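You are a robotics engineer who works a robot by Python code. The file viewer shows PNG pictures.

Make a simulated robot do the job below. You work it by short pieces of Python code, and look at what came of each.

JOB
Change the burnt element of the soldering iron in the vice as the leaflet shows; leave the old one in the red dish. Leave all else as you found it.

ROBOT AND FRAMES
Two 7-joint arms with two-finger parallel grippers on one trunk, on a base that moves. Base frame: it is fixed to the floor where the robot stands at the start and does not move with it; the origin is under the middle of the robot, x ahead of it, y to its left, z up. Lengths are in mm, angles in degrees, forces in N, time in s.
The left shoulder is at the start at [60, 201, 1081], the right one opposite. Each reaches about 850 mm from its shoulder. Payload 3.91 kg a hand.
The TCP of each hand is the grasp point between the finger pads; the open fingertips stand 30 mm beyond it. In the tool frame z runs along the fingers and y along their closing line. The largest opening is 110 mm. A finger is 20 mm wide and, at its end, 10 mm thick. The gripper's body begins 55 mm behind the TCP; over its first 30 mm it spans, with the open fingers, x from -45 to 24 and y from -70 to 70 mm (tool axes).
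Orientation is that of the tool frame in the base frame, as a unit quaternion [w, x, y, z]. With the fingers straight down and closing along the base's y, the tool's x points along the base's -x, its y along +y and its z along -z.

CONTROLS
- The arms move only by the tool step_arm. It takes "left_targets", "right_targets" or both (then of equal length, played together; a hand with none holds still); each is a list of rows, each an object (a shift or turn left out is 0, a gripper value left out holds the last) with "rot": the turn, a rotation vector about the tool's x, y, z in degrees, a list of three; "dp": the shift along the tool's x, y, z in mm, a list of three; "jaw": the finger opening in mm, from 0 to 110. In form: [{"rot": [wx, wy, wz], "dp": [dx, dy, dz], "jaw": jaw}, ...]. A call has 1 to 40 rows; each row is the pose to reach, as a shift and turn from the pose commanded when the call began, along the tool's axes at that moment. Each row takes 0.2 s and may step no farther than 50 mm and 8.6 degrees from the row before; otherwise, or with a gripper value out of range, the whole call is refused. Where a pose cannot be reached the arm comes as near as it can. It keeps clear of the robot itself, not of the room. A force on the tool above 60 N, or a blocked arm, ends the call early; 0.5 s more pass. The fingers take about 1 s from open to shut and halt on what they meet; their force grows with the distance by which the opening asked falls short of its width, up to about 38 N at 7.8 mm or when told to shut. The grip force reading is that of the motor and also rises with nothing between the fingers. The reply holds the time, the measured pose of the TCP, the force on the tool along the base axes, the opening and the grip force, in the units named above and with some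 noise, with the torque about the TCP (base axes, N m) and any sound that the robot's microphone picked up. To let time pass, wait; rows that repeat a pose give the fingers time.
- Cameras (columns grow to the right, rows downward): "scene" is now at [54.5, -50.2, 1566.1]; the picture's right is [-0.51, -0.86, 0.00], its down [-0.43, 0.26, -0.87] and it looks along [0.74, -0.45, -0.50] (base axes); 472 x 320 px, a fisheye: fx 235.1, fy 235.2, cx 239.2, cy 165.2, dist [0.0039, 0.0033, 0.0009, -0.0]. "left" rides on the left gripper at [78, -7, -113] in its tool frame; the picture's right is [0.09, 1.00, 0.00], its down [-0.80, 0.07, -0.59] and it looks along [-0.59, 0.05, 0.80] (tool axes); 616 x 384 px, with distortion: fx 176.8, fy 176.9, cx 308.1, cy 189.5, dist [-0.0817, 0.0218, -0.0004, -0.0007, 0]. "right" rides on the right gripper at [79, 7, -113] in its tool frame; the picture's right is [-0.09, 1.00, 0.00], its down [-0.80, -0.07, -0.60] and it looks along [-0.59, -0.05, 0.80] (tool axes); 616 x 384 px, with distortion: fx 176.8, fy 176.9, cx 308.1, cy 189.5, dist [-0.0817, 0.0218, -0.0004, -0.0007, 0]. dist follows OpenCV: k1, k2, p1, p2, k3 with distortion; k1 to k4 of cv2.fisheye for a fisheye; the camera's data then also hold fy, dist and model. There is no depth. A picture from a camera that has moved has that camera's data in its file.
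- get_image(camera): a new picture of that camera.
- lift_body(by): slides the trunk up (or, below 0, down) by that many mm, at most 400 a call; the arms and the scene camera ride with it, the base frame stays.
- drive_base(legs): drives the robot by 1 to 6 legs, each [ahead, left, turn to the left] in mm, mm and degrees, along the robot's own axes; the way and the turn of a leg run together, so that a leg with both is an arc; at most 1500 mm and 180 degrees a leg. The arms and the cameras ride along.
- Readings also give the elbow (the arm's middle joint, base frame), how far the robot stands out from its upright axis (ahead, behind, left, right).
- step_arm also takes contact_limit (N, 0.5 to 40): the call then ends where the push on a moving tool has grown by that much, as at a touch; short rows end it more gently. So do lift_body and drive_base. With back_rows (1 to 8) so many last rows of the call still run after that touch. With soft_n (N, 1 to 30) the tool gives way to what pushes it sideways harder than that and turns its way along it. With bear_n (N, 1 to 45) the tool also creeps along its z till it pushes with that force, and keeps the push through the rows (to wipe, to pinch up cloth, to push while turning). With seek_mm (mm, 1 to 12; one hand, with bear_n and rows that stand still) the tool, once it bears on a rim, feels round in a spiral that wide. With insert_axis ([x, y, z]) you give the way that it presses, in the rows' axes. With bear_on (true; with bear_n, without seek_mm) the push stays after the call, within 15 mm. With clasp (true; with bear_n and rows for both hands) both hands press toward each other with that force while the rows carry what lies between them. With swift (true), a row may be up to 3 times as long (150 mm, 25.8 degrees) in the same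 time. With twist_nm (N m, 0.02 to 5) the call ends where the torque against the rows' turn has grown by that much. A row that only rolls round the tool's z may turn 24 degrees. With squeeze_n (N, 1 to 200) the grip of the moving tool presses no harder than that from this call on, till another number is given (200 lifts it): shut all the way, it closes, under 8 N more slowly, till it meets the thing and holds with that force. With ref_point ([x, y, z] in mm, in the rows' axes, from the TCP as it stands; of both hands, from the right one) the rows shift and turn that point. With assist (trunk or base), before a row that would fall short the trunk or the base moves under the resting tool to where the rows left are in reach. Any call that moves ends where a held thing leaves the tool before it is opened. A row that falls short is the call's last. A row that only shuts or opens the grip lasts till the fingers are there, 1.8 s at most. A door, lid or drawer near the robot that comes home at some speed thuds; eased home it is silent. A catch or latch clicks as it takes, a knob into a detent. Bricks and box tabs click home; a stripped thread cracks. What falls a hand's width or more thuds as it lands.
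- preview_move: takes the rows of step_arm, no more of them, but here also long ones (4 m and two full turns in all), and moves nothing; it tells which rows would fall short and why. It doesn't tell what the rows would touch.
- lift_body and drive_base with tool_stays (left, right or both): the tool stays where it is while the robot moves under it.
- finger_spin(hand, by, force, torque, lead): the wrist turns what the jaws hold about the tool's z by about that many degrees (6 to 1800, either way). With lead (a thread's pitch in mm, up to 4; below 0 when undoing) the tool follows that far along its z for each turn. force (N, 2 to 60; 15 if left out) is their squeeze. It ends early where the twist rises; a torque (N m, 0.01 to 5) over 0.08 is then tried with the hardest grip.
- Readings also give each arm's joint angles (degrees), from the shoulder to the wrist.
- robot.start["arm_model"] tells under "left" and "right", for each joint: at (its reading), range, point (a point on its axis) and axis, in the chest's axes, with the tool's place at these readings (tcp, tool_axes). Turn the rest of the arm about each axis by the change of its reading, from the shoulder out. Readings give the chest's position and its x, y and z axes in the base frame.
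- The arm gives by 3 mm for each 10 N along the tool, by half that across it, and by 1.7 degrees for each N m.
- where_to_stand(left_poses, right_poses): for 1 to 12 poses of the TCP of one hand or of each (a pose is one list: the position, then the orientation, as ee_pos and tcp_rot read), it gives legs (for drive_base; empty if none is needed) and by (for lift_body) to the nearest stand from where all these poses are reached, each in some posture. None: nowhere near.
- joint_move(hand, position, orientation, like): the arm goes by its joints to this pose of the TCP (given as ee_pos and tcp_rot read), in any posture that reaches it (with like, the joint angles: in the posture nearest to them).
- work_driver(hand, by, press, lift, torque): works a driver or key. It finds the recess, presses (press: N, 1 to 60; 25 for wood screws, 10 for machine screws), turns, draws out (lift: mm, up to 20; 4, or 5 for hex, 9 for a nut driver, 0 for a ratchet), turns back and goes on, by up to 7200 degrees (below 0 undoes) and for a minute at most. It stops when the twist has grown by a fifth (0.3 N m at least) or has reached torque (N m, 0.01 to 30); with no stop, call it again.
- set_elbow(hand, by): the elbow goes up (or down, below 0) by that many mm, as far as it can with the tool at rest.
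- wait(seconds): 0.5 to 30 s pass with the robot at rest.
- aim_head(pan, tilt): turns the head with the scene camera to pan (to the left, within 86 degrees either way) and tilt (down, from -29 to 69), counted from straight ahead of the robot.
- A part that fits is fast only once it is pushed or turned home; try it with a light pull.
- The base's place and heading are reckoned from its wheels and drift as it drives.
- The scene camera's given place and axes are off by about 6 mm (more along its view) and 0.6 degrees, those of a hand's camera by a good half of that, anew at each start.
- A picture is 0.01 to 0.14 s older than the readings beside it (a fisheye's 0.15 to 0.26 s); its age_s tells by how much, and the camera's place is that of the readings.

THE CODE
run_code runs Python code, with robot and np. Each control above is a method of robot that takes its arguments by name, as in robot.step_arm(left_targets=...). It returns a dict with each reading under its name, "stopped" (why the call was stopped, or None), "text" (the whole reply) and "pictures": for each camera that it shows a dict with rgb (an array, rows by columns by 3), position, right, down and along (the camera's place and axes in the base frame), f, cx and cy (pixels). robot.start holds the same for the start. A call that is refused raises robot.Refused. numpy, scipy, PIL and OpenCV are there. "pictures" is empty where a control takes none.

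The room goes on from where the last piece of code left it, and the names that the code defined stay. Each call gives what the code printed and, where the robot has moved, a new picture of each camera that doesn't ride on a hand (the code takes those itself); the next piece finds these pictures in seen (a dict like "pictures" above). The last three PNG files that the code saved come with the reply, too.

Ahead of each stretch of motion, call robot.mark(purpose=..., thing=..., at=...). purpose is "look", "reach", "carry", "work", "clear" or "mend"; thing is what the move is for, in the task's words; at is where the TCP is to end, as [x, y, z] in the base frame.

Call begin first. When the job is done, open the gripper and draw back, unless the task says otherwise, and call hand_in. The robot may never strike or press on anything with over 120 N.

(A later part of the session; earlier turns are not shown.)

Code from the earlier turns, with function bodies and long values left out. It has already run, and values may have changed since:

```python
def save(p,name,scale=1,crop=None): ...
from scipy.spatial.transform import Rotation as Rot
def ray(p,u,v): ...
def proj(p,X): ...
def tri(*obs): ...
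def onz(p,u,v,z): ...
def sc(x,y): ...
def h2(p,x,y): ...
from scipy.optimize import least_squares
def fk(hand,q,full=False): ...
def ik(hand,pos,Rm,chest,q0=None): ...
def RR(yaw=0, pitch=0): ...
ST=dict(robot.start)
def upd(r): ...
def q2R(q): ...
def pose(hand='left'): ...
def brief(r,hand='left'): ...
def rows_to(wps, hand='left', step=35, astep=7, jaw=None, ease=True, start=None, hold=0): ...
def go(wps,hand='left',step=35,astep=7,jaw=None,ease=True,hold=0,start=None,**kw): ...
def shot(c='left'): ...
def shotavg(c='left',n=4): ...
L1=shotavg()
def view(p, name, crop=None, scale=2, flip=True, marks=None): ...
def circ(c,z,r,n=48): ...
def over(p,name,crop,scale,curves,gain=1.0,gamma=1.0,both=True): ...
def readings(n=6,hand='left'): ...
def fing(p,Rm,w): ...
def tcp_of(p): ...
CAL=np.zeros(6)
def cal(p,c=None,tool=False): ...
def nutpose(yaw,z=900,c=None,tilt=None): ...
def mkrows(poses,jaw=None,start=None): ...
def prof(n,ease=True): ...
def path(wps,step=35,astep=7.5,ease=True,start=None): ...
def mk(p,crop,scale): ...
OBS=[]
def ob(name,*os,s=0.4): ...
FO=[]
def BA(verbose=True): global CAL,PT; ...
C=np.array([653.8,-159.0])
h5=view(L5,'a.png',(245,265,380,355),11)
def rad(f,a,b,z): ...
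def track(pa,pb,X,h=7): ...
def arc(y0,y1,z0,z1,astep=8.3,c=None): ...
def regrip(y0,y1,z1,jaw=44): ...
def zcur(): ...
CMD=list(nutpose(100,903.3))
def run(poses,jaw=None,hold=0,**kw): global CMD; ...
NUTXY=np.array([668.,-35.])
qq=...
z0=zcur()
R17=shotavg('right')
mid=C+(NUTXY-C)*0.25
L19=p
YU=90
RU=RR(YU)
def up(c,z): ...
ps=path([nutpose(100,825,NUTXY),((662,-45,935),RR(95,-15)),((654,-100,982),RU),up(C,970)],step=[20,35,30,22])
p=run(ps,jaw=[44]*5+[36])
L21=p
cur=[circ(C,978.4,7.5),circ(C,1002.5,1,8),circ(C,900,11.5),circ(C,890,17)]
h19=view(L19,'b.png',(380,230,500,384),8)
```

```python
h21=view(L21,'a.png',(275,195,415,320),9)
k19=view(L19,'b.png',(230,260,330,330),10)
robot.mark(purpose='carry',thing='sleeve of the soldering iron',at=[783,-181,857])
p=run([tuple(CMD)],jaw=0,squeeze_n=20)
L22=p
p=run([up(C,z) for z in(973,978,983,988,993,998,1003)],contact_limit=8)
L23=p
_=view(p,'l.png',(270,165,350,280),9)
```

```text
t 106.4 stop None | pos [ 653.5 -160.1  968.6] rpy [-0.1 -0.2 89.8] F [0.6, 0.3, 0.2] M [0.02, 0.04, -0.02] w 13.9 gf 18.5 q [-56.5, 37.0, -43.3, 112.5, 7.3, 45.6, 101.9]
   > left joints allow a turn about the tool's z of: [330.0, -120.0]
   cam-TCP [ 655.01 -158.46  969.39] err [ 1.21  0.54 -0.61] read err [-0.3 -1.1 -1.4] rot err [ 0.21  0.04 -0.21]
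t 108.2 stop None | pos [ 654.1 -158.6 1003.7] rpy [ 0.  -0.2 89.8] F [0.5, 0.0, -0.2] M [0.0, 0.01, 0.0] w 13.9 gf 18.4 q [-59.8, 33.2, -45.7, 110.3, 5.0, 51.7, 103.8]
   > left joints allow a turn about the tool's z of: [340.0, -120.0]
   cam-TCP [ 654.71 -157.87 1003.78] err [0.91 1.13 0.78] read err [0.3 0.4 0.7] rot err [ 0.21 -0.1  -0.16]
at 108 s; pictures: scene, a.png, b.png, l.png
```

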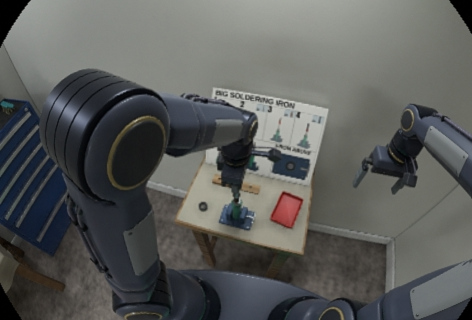

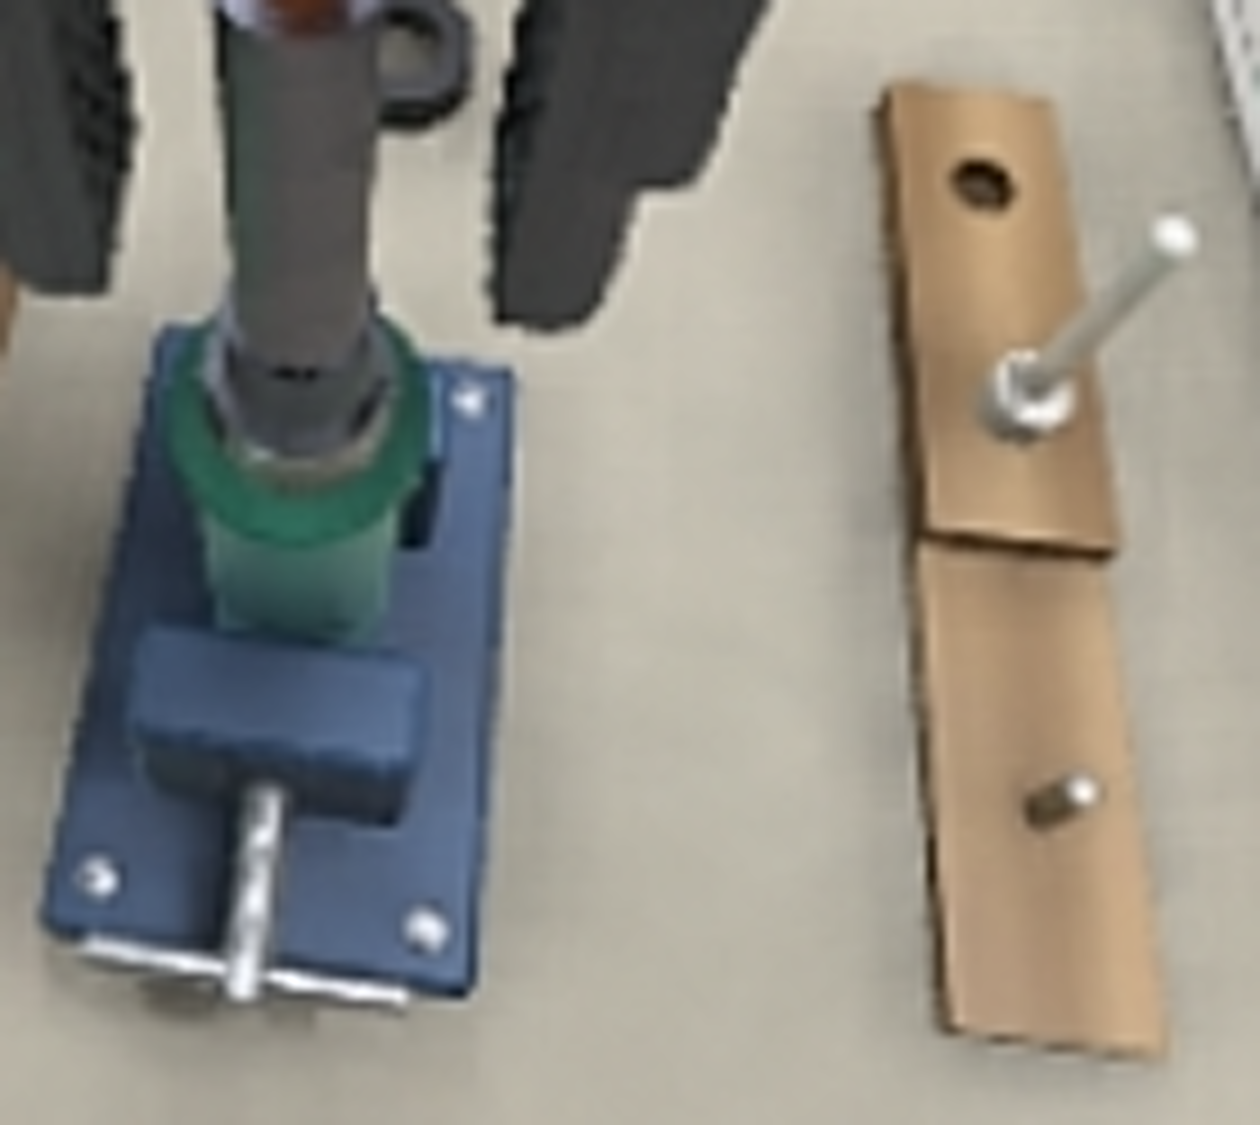

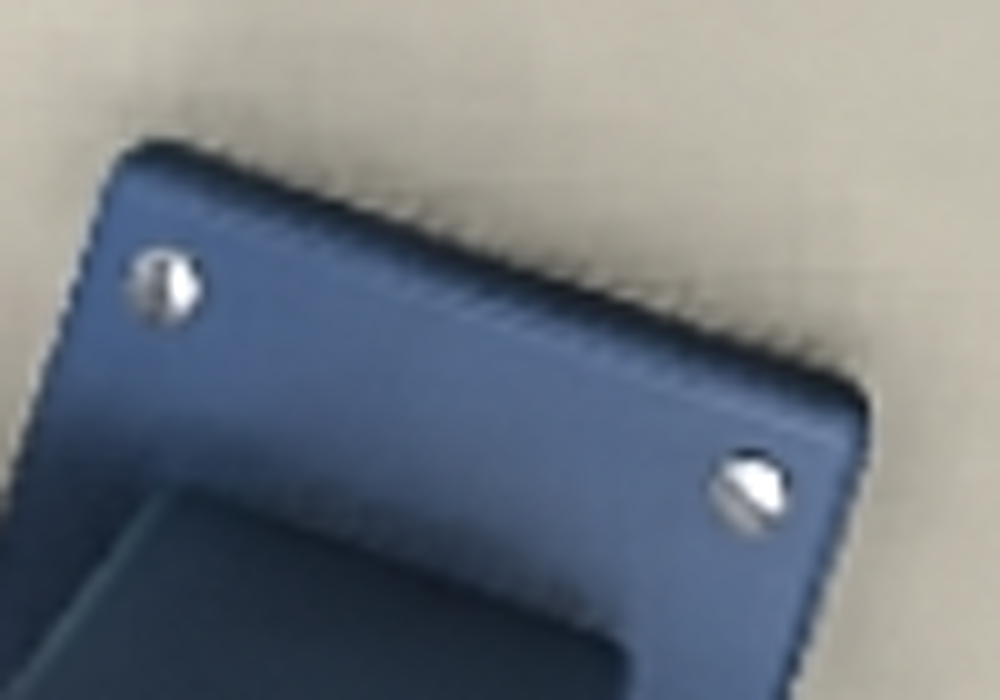

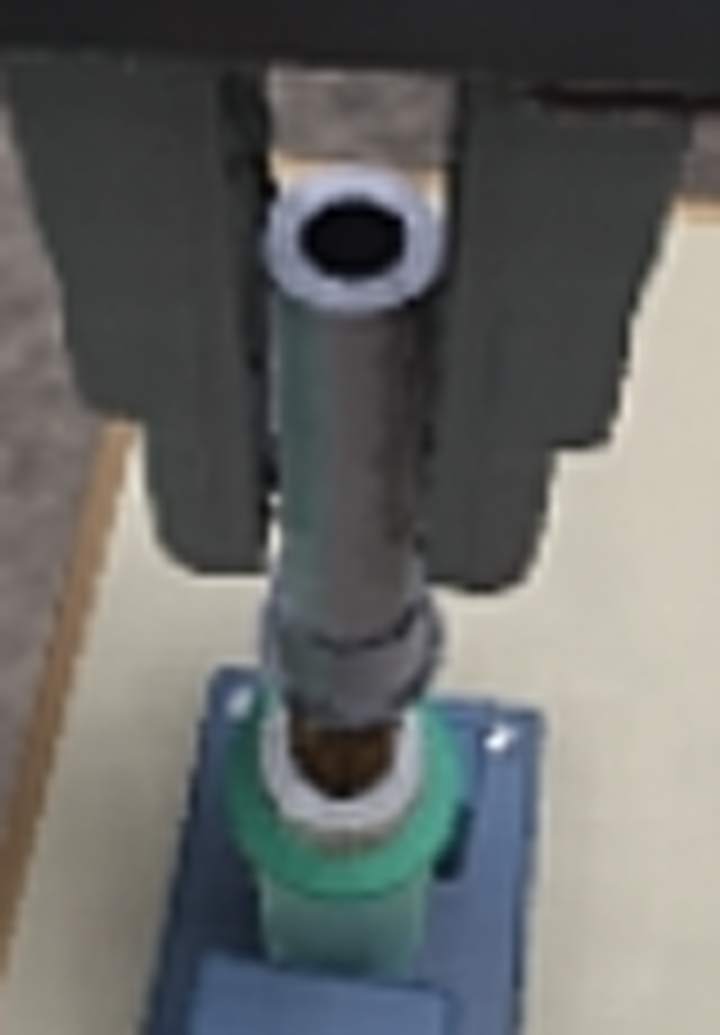

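```python
ob('hole',h19(496,399),h21(982,185));ob('foot',h19(450,955),h21(1033,392),s=0.5)
ob('blockNR',h19(146,1062),h21(927,528),s=0.6)
ob('blockNL',h19(390,125),h21(892,85),h5(1403,546),s=0.5);ob('blockFL',h19(707,213),h21(1054,100),h5(1325,808),s=0.5)
ob('blockFR',h19(490,1180),h21(1118,543),h5(612,572),s=0.5)
ob('elemtop',h21(1174,234));ob('pegtop',h21(1082,791));ob('pegbase',h21(1042,813),s=0.6)
ob('plateNR',h21(953,1026),s=0.5);ob('plateFR',h21(1168,1053),s=0.5)
ob('sFL',h21(468,400),k19(750,492),s=0.5);ob('sNL',k19(163,287),s=0.5);ob('sNR',h21(98,879),s=0.5);ob('sFR',h21(425,930),s=0.5)
import inspect
src_old=None
def BA(verbose=True):
    global CAL,PT,DV
    names=sorted(set(o[0] for o in OBS));views=[]
    for o in OBS:
        if not any(o[1] is v for v in views): views.append(o[1])
    vi=np.array([[o[1] is v for v in views].index(True) for o in OBS]);ni=np.array([names.index(o[0]) for o in OBS])
    uv=np.array([o[2:4] for o in OBS]);sg=np.array([o[4] for o in OBS])
    X0=np.array([tri(*[(cal(o[1]),o[2],o[3]) for o in OBS if o[0]==n])[0] for n in names]);nv=len(views)
    def res(x):
        c=x[:6];fp=x[6:9];dv=x[9:9+6*nv].reshape(nv,6);X=x[9+6*nv:].reshape(-1,3);e=np.zeros((len(OBS),2))
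        for k,(v,d) in enumerate(zip(views,dv)):
            q=cal(v,c);Rm=Rot.from_rotvec(np.radians(d[3:])).as_matrix();T=tcp_of(v)[0]
            q.update(position=T+Rm@(q['position']-T)+d[:3],right=Rm@q['right'],down=Rm@q['down'],along=Rm@q['along'])
            e[vi==k]=proj(q,X[ni[vi==k]])-uv[vi==k]
        out=list((e/sg[:,None]).ravel())
        for p,sx,sy,w,u,v in FO: out+=list((proj(cal(p,c,True),[sx*(10+fp[0]),sy*(w/2+fp[1]),30+fp[2]])[0]-(u,v))/0.8)
        out+=list(c/[2,2,2,.25,.25,.25])+list(fp/[1,1,.7])
        for v,d in zip(views,dv): out+=list(d/([3,3,.7,.15,.15,.3] if v is L1 else [.6,.6,.6,.13,.13,.13]))
        return np.array(out)
    s=least_squares(res,np.r_[CAL,np.zeros(3+6*nv),X0.ravel()],loss='soft_l1',f_scale=2)
    cov=np.linalg.inv(s.jac.T@s.jac);sd=np.sqrt(np.diag(cov))
    CAL=s.x[:6];PT=dict(zip(names,s.x[9+6*nv:].reshape(-1,3)));DV=list(zip(views,s.x[9:9+6*nv].reshape(nv,6)))
    print('CAL',CAL.round(2),sd[:6].round(2),'fing',s.x[6:9].round(2),'rms',np.sqrt(np.mean(s.fun**2)).round(2))
    print(s.x[9:9+6*nv].reshape(nv,6).round(2))
    for i,n in enumerate(names): print(n,PT[n].round(1),sd[9+6*nv+3*i:][:3].round(1),'maxres',max(np.abs(s.fun[2*k:2*k+2]*o[4]).max() for k,o in enumerate(OBS) if o[0]==n).round(1))
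BA()
_=view(L22,'a.png',(270,165,350,280),9)
```

```text
CAL [-1.62  0.87  0.66 -0.16 -0.21  0.01] [0.64 0.38 1.04 0.09 0.1  0.15] fing [-0.69  0.53 -0.11] rms 0.57
[[-0.21  0.14 -0.25  0.03  0.06  0.1 ]
 [-0.02  0.6   0.34  0.07 -0.02 -0.03]
 [-0.02 -0.73  0.53 -0.03 -0.02 -0.03]
 [-0.31  0.45 -0.57  0.02  0.05  0.09]
 [ 0.25 -0.47 -0.15 -0.   -0.   -0.02]
 [ 0.1   0.1   0.03  0.04 -0.01  0.  ]]
blockFL [810.3 -36.7 790.3] [1.3 0.8 1.8] maxres 0.3
blockFR [ 802.8 -136.1  792.7] [0.9 0.7 1.3] maxres 0.3
blockNL [774.1 -35.4 790.6] [1.1 0.7 1.9] maxres 0.4
blockNR [ 768.2 -134.9  791.9] [0.7 0.6 1.3] maxres 0.6
elemtop [ 787.2 -110.8  862.9] [0.9 0.6 1.4] maxres 0.3
foot [ 786.7 -111.1  803.1] [0.8 0.6 1.3] maxres 2.4
hole [789.7 -60.9 792.2] [0.9 0.6 1.4] maxres 0.2
nuttop [ 653.4 -159.6  908.1] [0.6 0.6 1.2] maxres 0.8
pegbase [ 782.8 -181.3  785.7] [0.9 0.7 2. ] maxres 0.4
pegtop [ 783.4 -181.1  803.8] [0.8 0.6 1.6] maxres 0.5
plateFR [ 798.2 -216.2  786. ] [1.  0.7 1.9] maxres 0.2
plateNR [ 763.9 -214.8  783.5] [0.8 0.7 1.9] maxres 0.6
sFL [ 683.4 -114.4  788. ] [0.5 0.5 1.3] maxres 0.3
sFR [ 678.7 -206.6  786.3] [0.7 0.7 2.9] maxres 0.2
sNL [ 629.3 -111.2  789.5] [0.7 0.7 1.8] maxres 0.3
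sNR [ 624.6 -203.7  786.9] [0.7 0.7 2.7] maxres 0.2
sleevetop [ 653.9 -158.9  978.2] [0.4 0.4 0.9] maxres 0.3
tabNL [592.2  51.8 777. ] [1.3 2.7 4.3] maxres 0.8
tabNR [ 569.  -401.5  776.2] [1.5 3.2 4.8] maxres 0.2
tbarF [ 674.8 -218.5  813.3] [0.9 1.3 4. ] maxres 0.4
tbarN [ 627.6 -216.2  811.2] [1.  1.3 3.8] maxres 0.0
tip [ 653.9 -158.9 1002.4] [0.4 0.4 0.9] maxres 0.3
at 108 s; pictures: a.png
```

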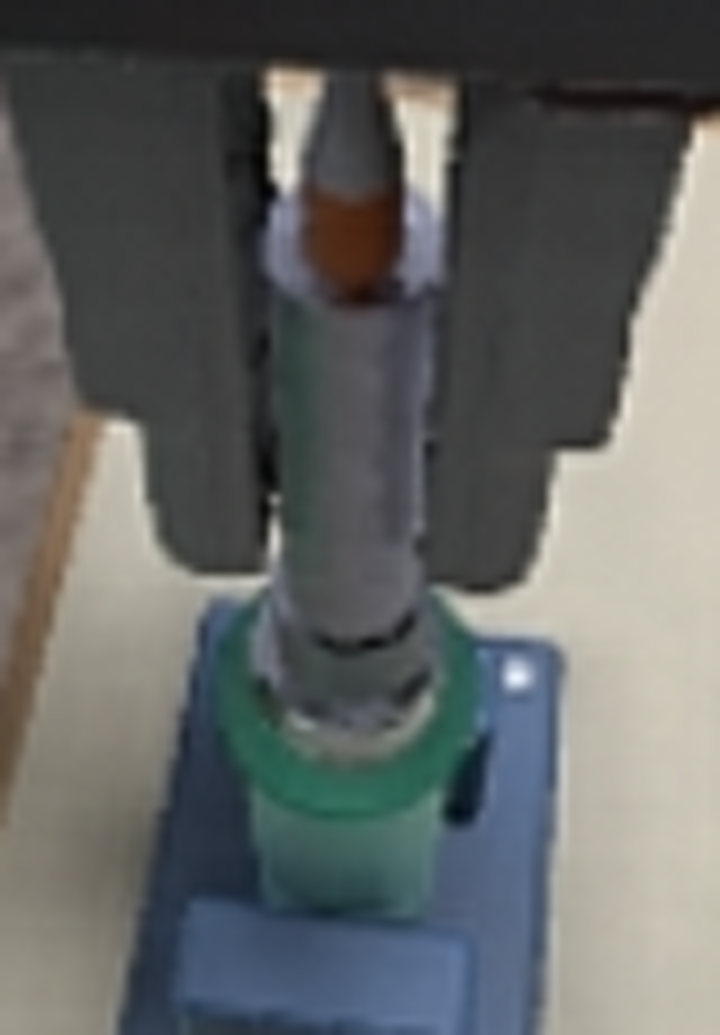

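```python
PEG=np.array([783.1,-181.2]);HOLE=np.array([789.7,-60.9]);NEW=np.array([786.8,-111.0])
ps=path([up(C,1045),up(C,1084),up((680,-163),1092),up((750,-175),1050)],step=[10,14,22,30])
p=run(ps)
L24=p
f=view(p,'l.png')
g24=view(p,'a.png',(170,170,350,330),7)
R24=shotavg('right');_=view(R24,'r.png',(0,260,140,330),10)
```

```text
t 111.4 stop None | pos [ 751.5 -177.1 1050.3] rpy [ 0.  -0.2 89.8] F [0.4, -0.1, -0.9] M [0.0, -0.03, 0.0] w 13.9 gf 18.2 q [-50.4, 42.0, -42.8, 84.7, 8.2, 67.5, 100.3]
   > left joints allow a turn about the tool's z of: [310.0, -110.0]
   cam-TCP [ 751.55 -174.98 1051.69] err [1.55 0.02 1.69] read err [ 1.5 -2.1  0.3] rot err [ 0.21  0.02 -0.14]
at 111 s; pictures: scene, l.png, a.png, r.png
```

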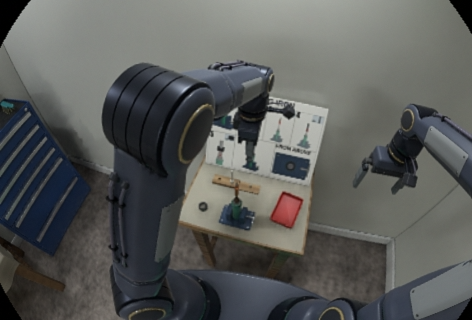

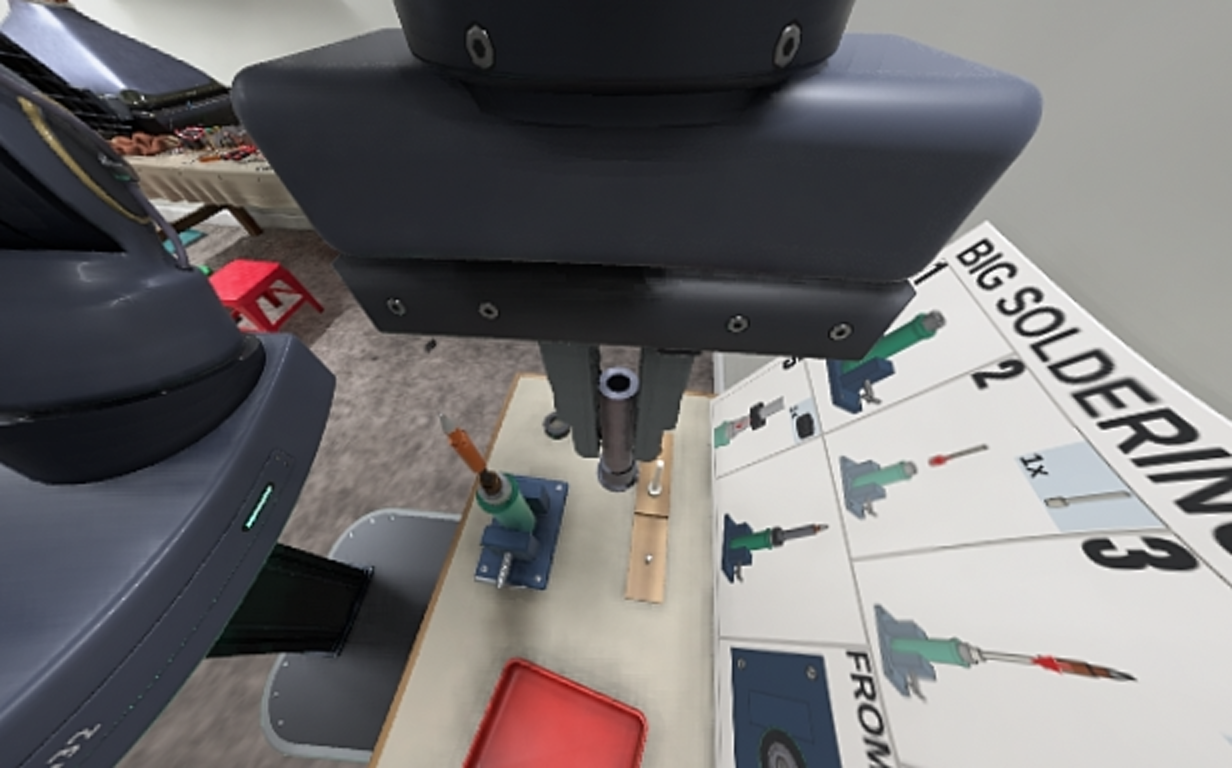

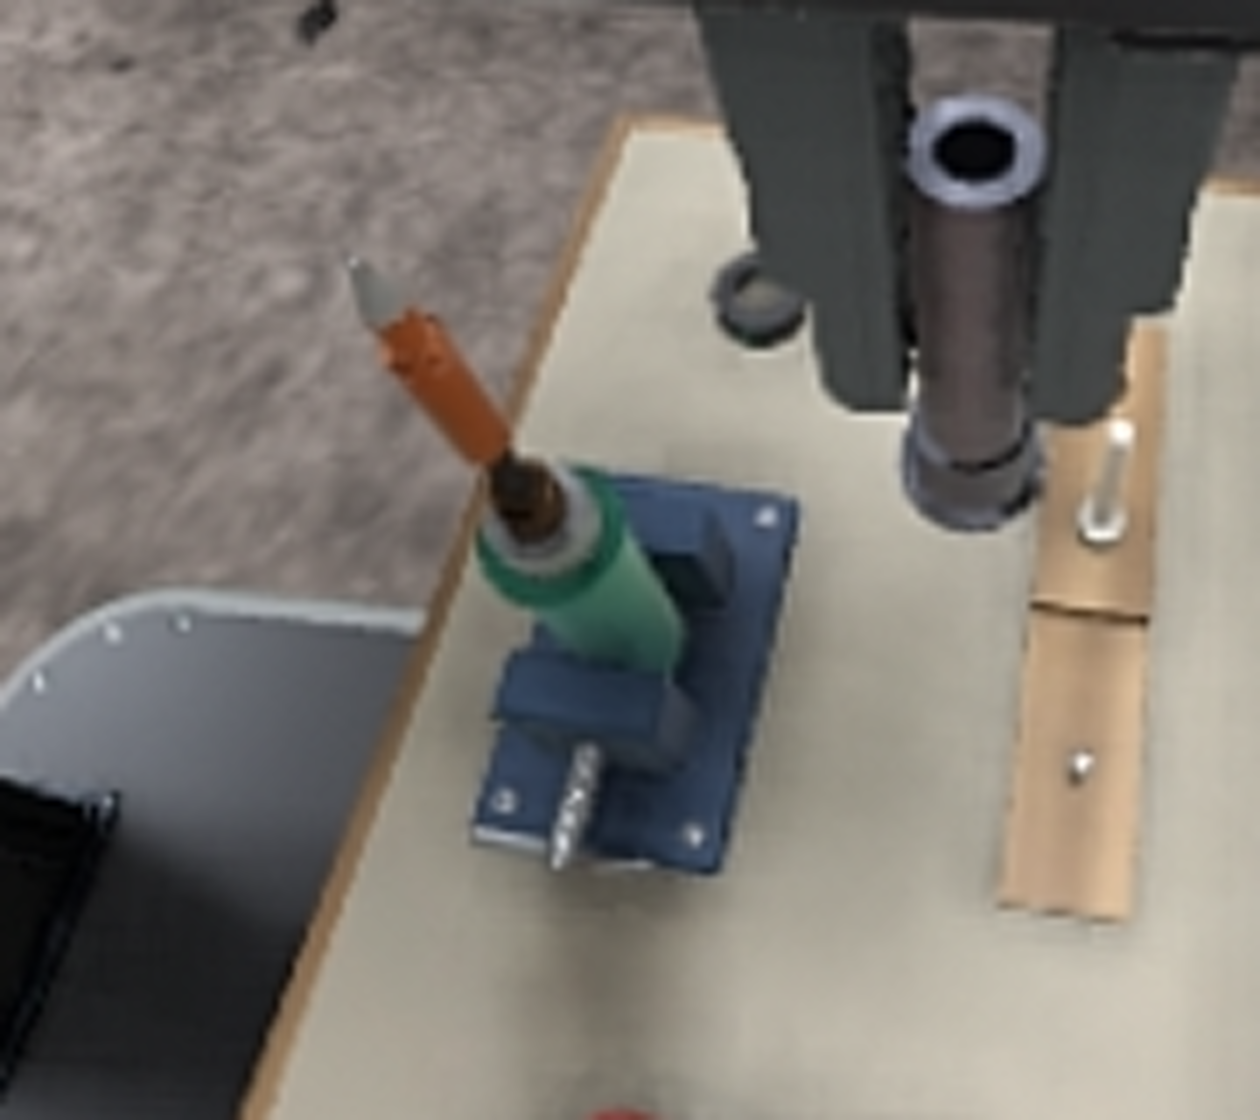

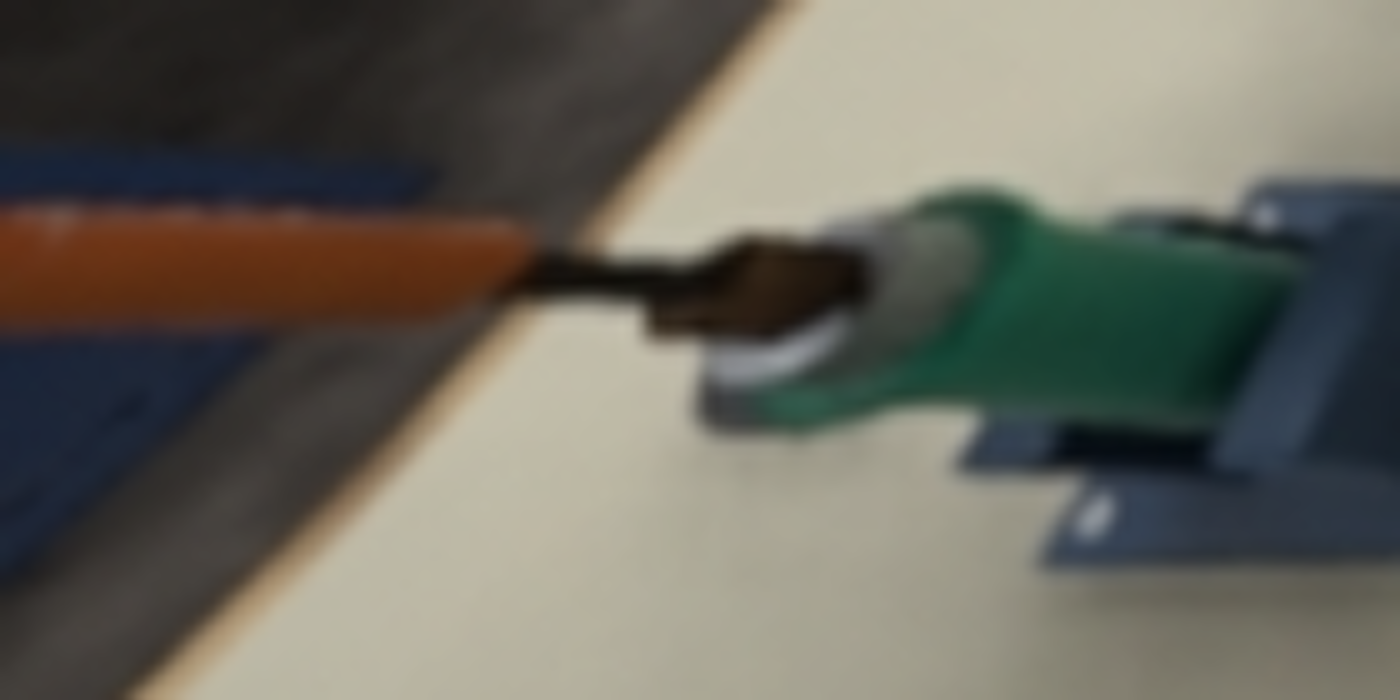

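```python
cur=[circ(C,975,5.2),circ(C,935,5.2),circ(C,902,11),circ(C,914,7),circ(C,985,4),circ(C,1002.4,1,8)]
_=over(cal(L24),'a.png',(212,200,266,262),13,cur,gamma=0.7)
_=view(L24,'b.png',(450,205,590,355),8)
```

```text
at 111 s; pictures: a.png, b.png
```

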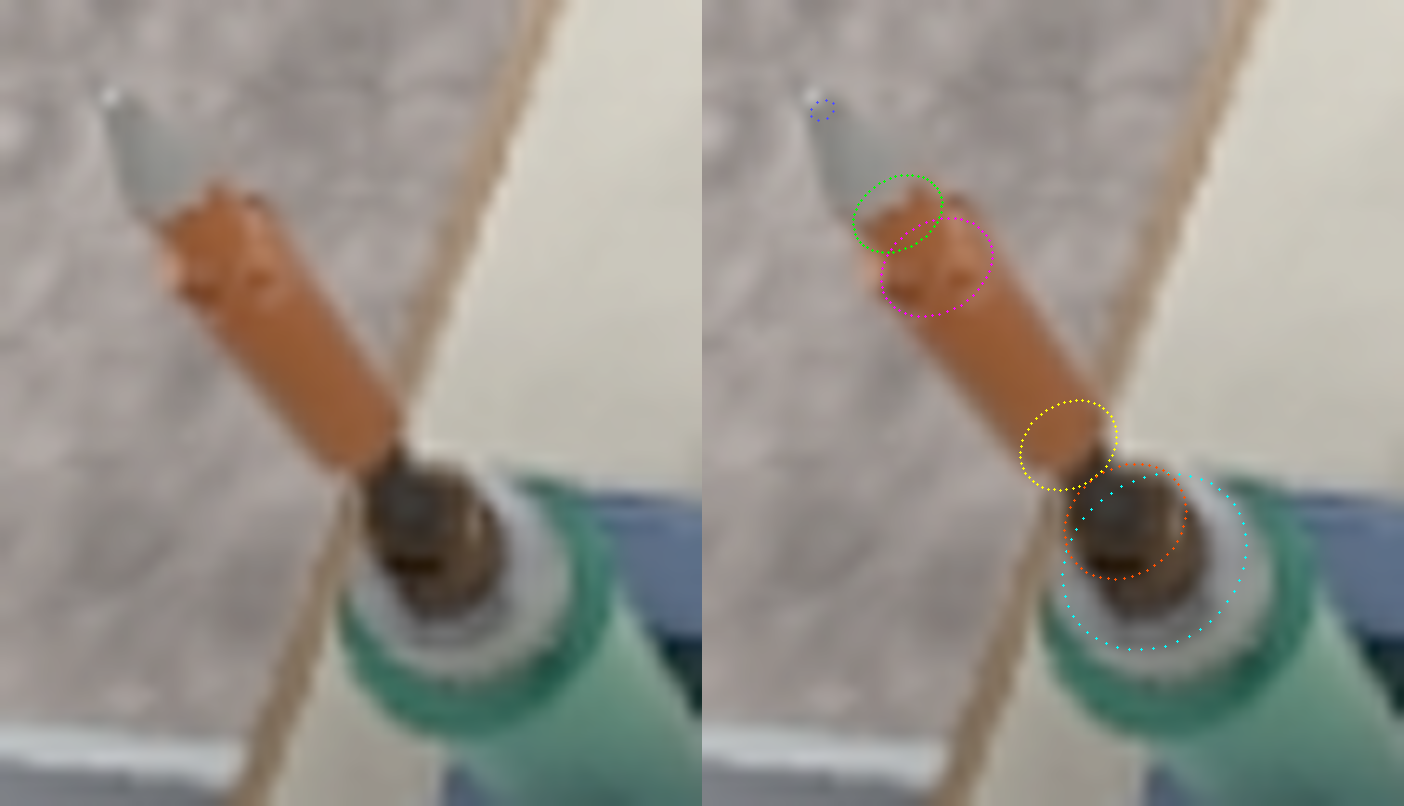

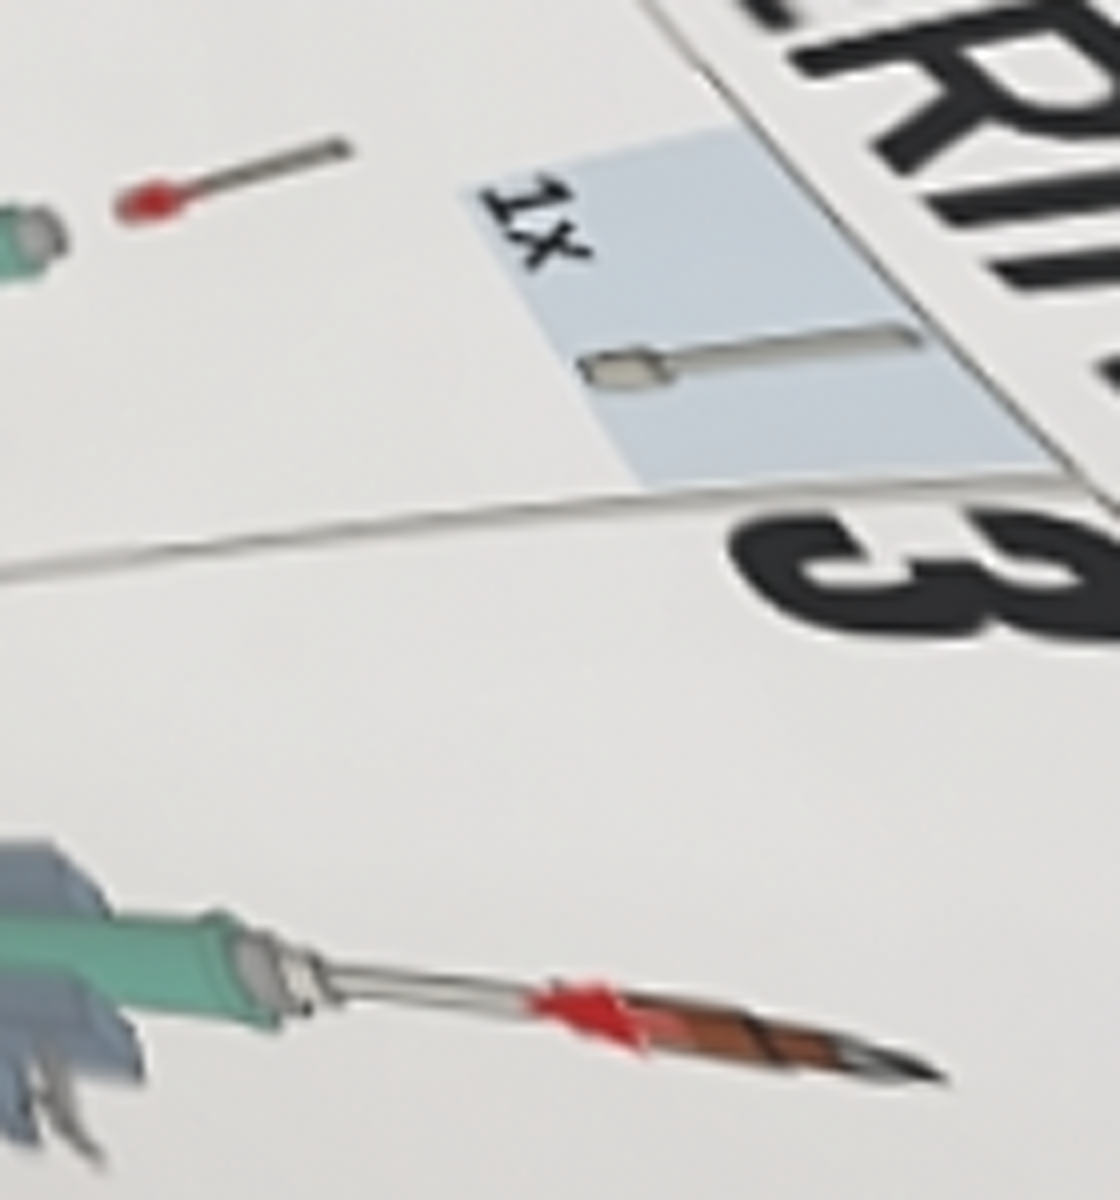

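```python
def tcirc(x,y,z,r,n=48):
    a=np.linspace(0,2*np.pi,n,endpoint=False);return np.c_[x+r*np.cos(a),y+r*np.sin(a),np.full(n,z)]
p=run(path([up((778,-180),980),up(PEG,920),up(PEG,882)],step=[35,30,18]))
L25=p
T,Rm=tcp_of(p)
def toT(X,p): 
    T,Rm=tcp_of(p);return (np.array(X)-T)@Rm
cur=[tcirc(0,0,-9,7.5),tcirc(0,0,66,11),toT(circ(PEG,803.8,3),p),toT(circ(PEG,785,3),p),toT(circ(PEG,785,11),p)]
g25=over(cal(p,tool=True),'a.png',(284,176,334,270),12,cur,gamma=0.7)
f=view(p,'l.png')
```

```text
t 113.6 stop None | pos [ 784.8 -182.5  881. ] rpy [-0.1 -0.2 89.8] F [-0.3, 0.1, -0.3] M [0.01, 0.02, -0.02] w 13.9 gf 19.0 q [-37.9, 60.6, -35.2, 84.9, 14.9, 47.1, 95.5]
   > left joints allow a turn about the tool's z of: [320.0, -100.0]
   cam-TCP [ 785.83 -180.21  880.32] err [ 2.73  0.99 -1.68] read err [ 1.7 -1.3 -1. ] rot err [ 0.24 -0.03 -0.2 ]
at 114 s; pictures: scene, a.png, l.png
```

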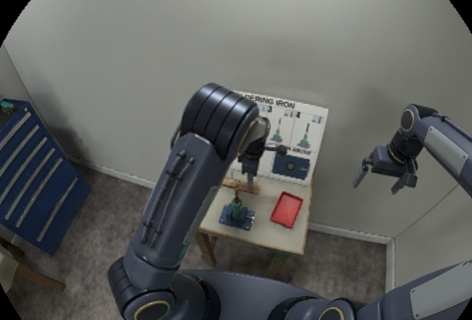

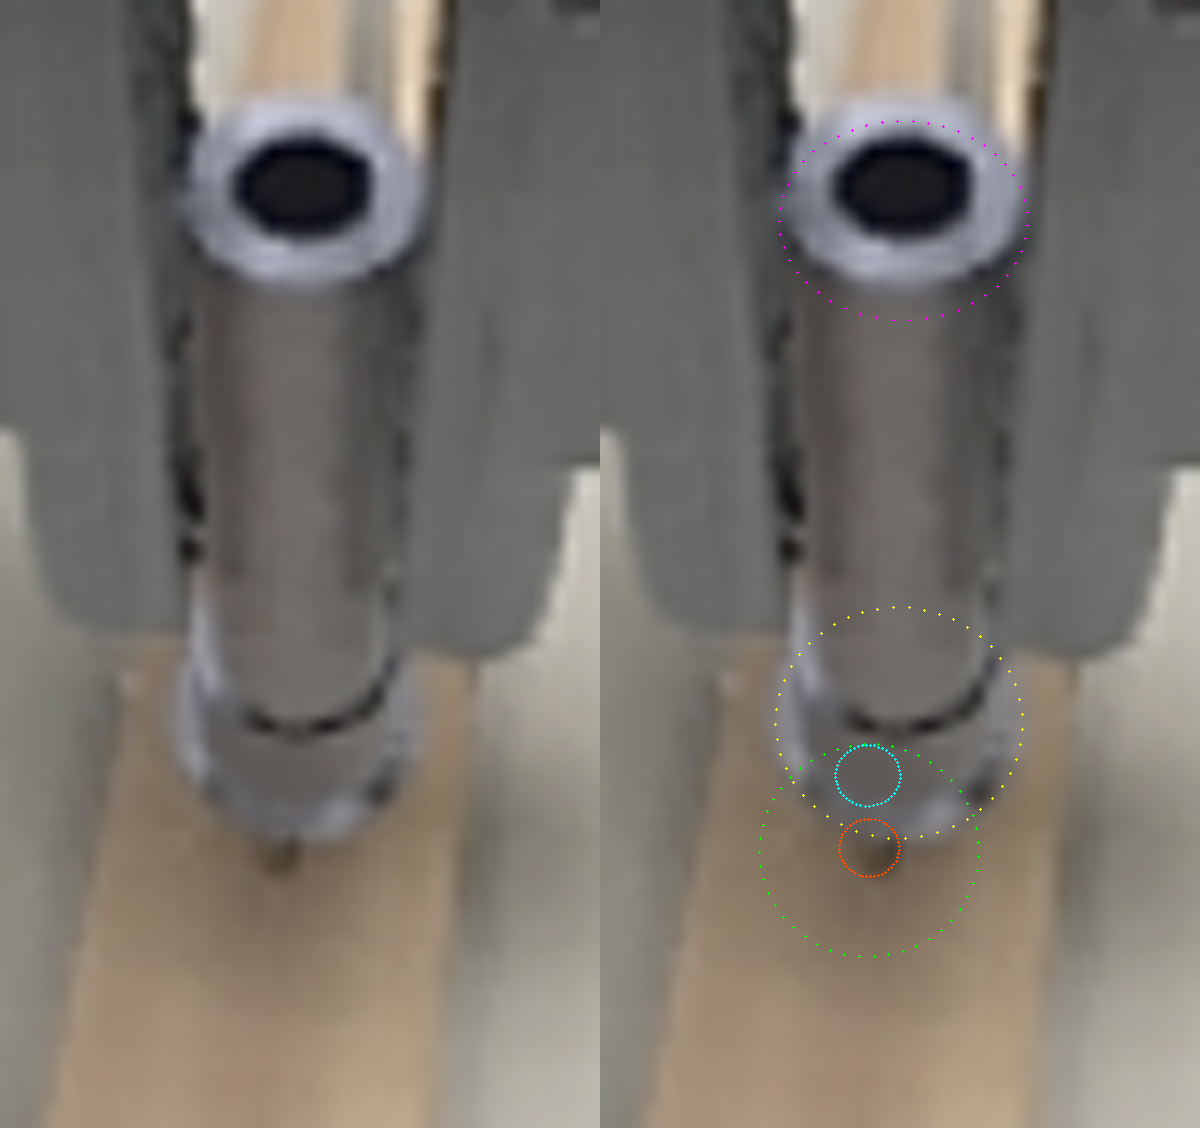

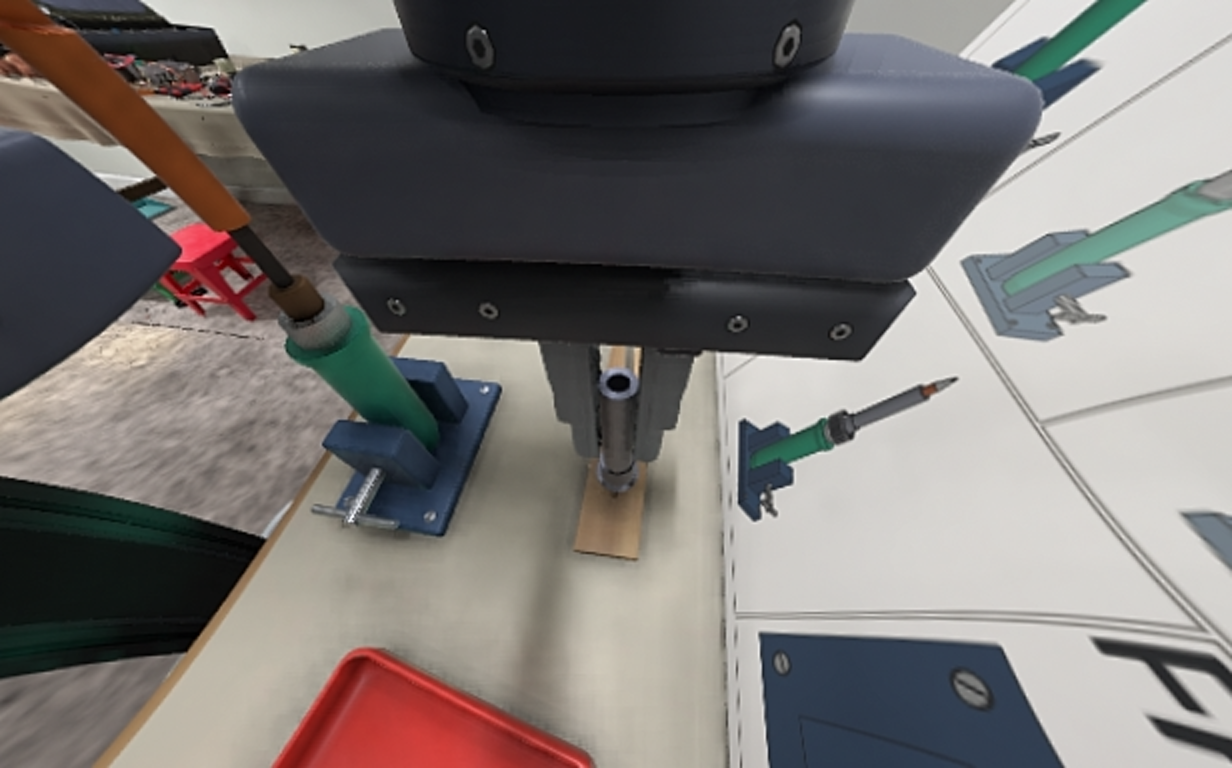

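```python
PEGc=PEG+[-1.8,-0.3]
p=run([up(PEGc,z) for z in[878,873,868,863,859,856,854,852.5,851,849.5,848,846.5,845]],contact_limit=4)
L26=p
cur=[circ(C,977,5.5),circ(C,936,5.5),circ(C,902,11),circ(C,915,7),circ(C,890,17)]
_=over(cal(L25),'a.png',(90,85,200,195),7,cur,gamma=0.7)
f=view(p,'l.png')
```

```text
t 116.1 stop stopped in row 10 (left hand): the force on the tool changed by as much as was asked; the commanded pose now lies on the row's line, as far along as the tool got | pos [ 781.3 -182.3  851.8] rpy [-0.1 -0.2 89.8] F [-0.1, 1.0, -0.2] M [0.01, 0.0, 0.0] w 13.9 gf 18.3 q [-36.5, 63.5, -34.0, 85.4, 15.8, 43.5, 95.0]
   > left joints allow a turn about the tool's z of: [320.0, -100.0]
   > stopped in row 10 (left hand): the force on the tool changed by as much as was asked; the commanded pose now lies on the row's line, as far along as the tool got
   CMD on line [ 781.3  -181.5   851.75]
   cam-TCP [ 781.15 -180.84  851.67] err [-0.15  0.66 -0.08] read err [-0.   -0.8   0.05] rot err [ 0.13  0.   -0.11]
at 116 s; pictures: scene, a.png, l.png
```

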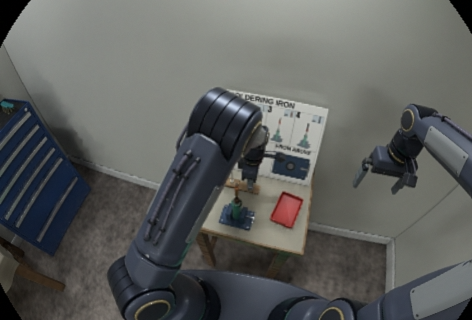

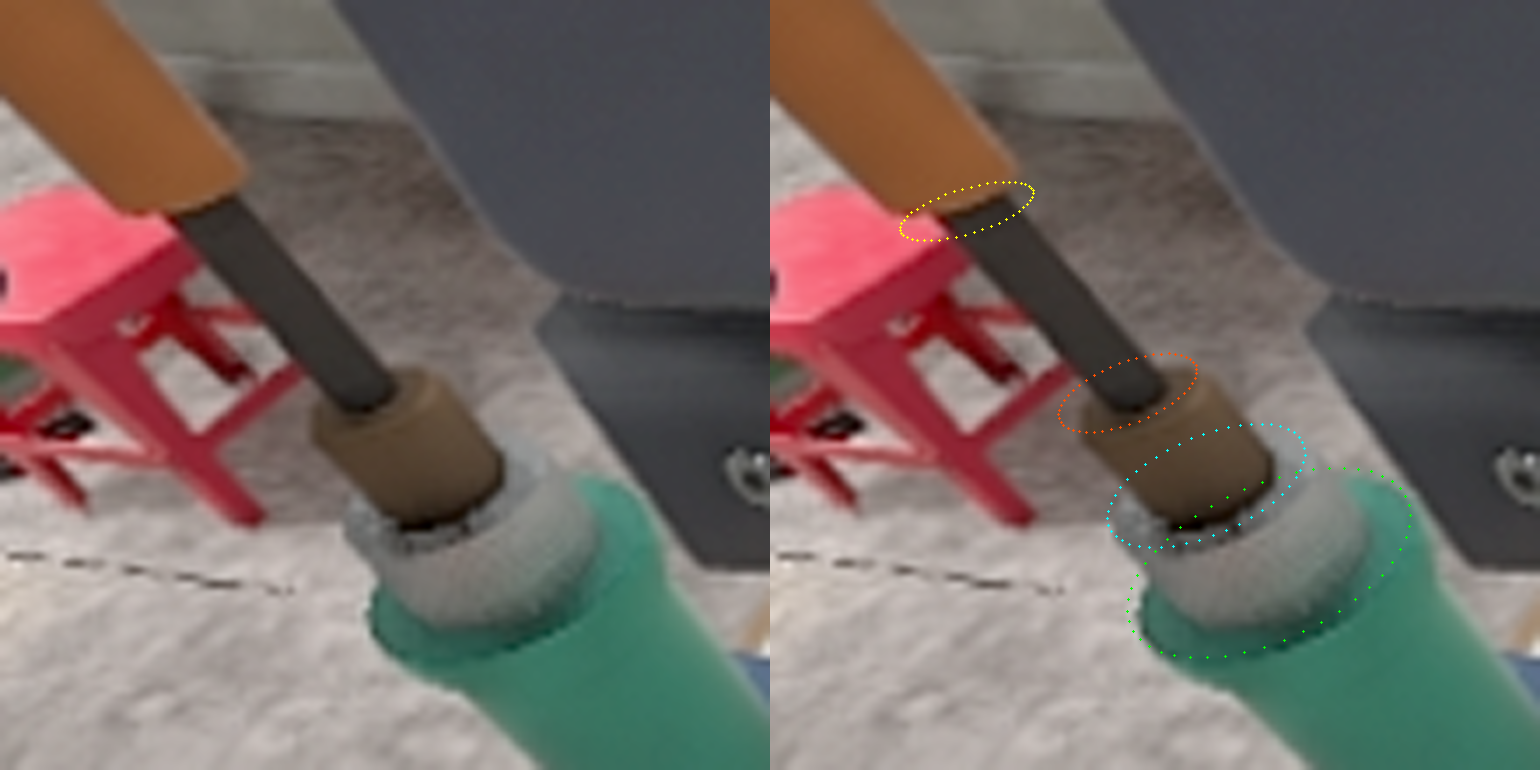

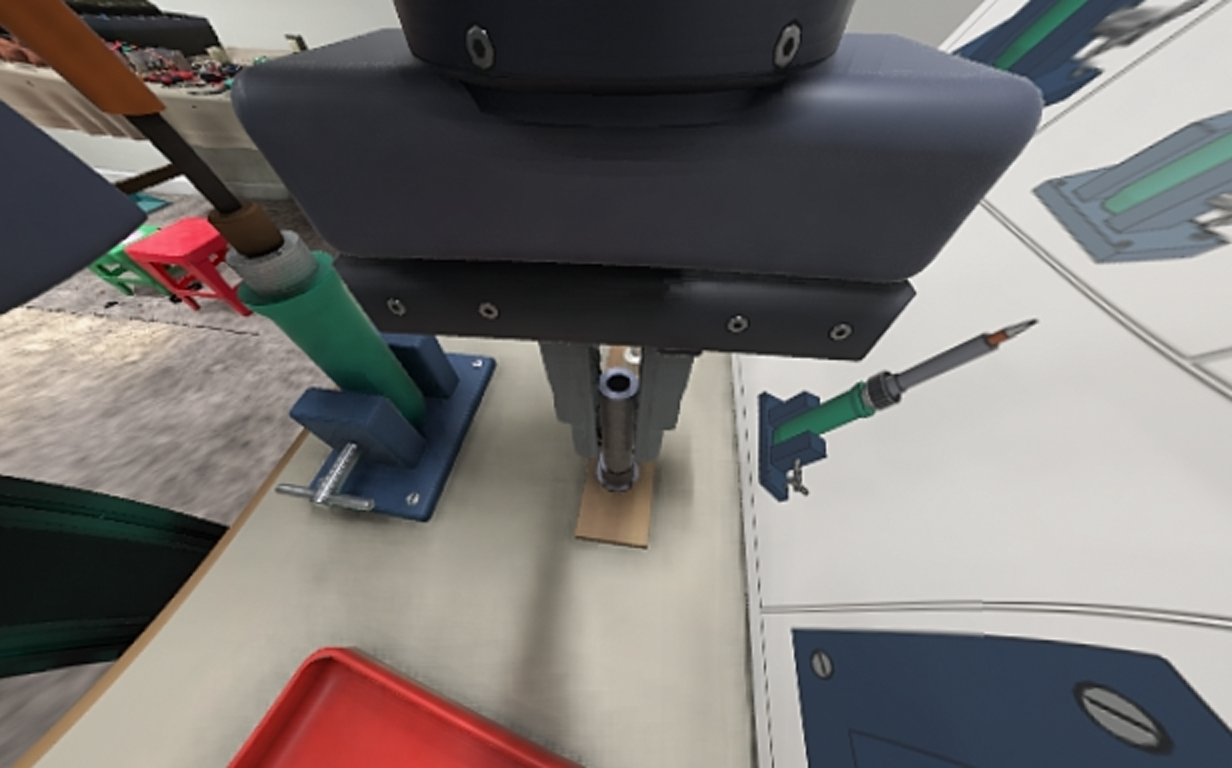

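```python
SLSET=(CMD[0].copy(),CMD[1].copy())
robot.mark(purpose='clear',thing='sleeve of the soldering iron',at=[781,-181,900])
p=run([tuple(CMD)],jaw=30)
L27=p
robot.mark(purpose='reach',thing='tip of the soldering iron',at=[654,-159,987])
Cc=C+[-0.5,0]
ps=path([up(PEGc,905),up((750,-176),985),up((695,-165),1046),up(Cc,1044),up(Cc,987)],step=[22,35,35,25,16])
p=run(ps)
L28=p
cur=[circ(C,977,5.5),circ(C,938,5.5),circ(C,902,11),circ(C,913.5,6.5),circ(C,890,17),circ(C,1002.4,1,8)]
_=over(cal(p),'a.png',(284,176,334,270),12,cur,gamma=0.7)
f=view(p,'l.png')
_=view(L27,'b.png',(270,165,350,280),9)
```

```text
t 116.9 stop None | pos [ 781.8 -181.9  851.5] rpy [ 0.1 -0.2 89.8] F [0.0, 0.6, -0.4] M [-0.01, 0.04, 0.0] w 29.9 gf 0.0 q [-36.4, 63.6, -34.0, 85.3, 15.8, 43.6, 95.0]
   > left joints allow a turn about the tool's z of: [320.0, -100.0]
   cam-TCP [ 782.57 -180.86  852.67] err [1.27 0.64 0.92] read err [ 0.5  -0.4  -0.25] rot err [ 0.26  0.1  -0.27]
t 120.2 stop None | pos [ 652.8 -160.   986.7] rpy [ 0.1 -0.2 89.8] F [-0.6, -0.7, 0.4] M [-0.04, 0.01, 0.01] w 29.9 gf 0.0 q [-58.1, 34.9, -44.3, 111.5, 5.8, 48.7, 103.3]
   > left joints allow a turn about the tool's z of: [340.0, -120.0]
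   cam-TCP [ 653.43 -159.12  986.83] err [ 0.13 -0.12 -0.17] read err [-0.5 -1.  -0.3] rot err [ 0.23  0.05 -0.17]
at 120 s; pictures: scene, a.png, l.png, b.png
```

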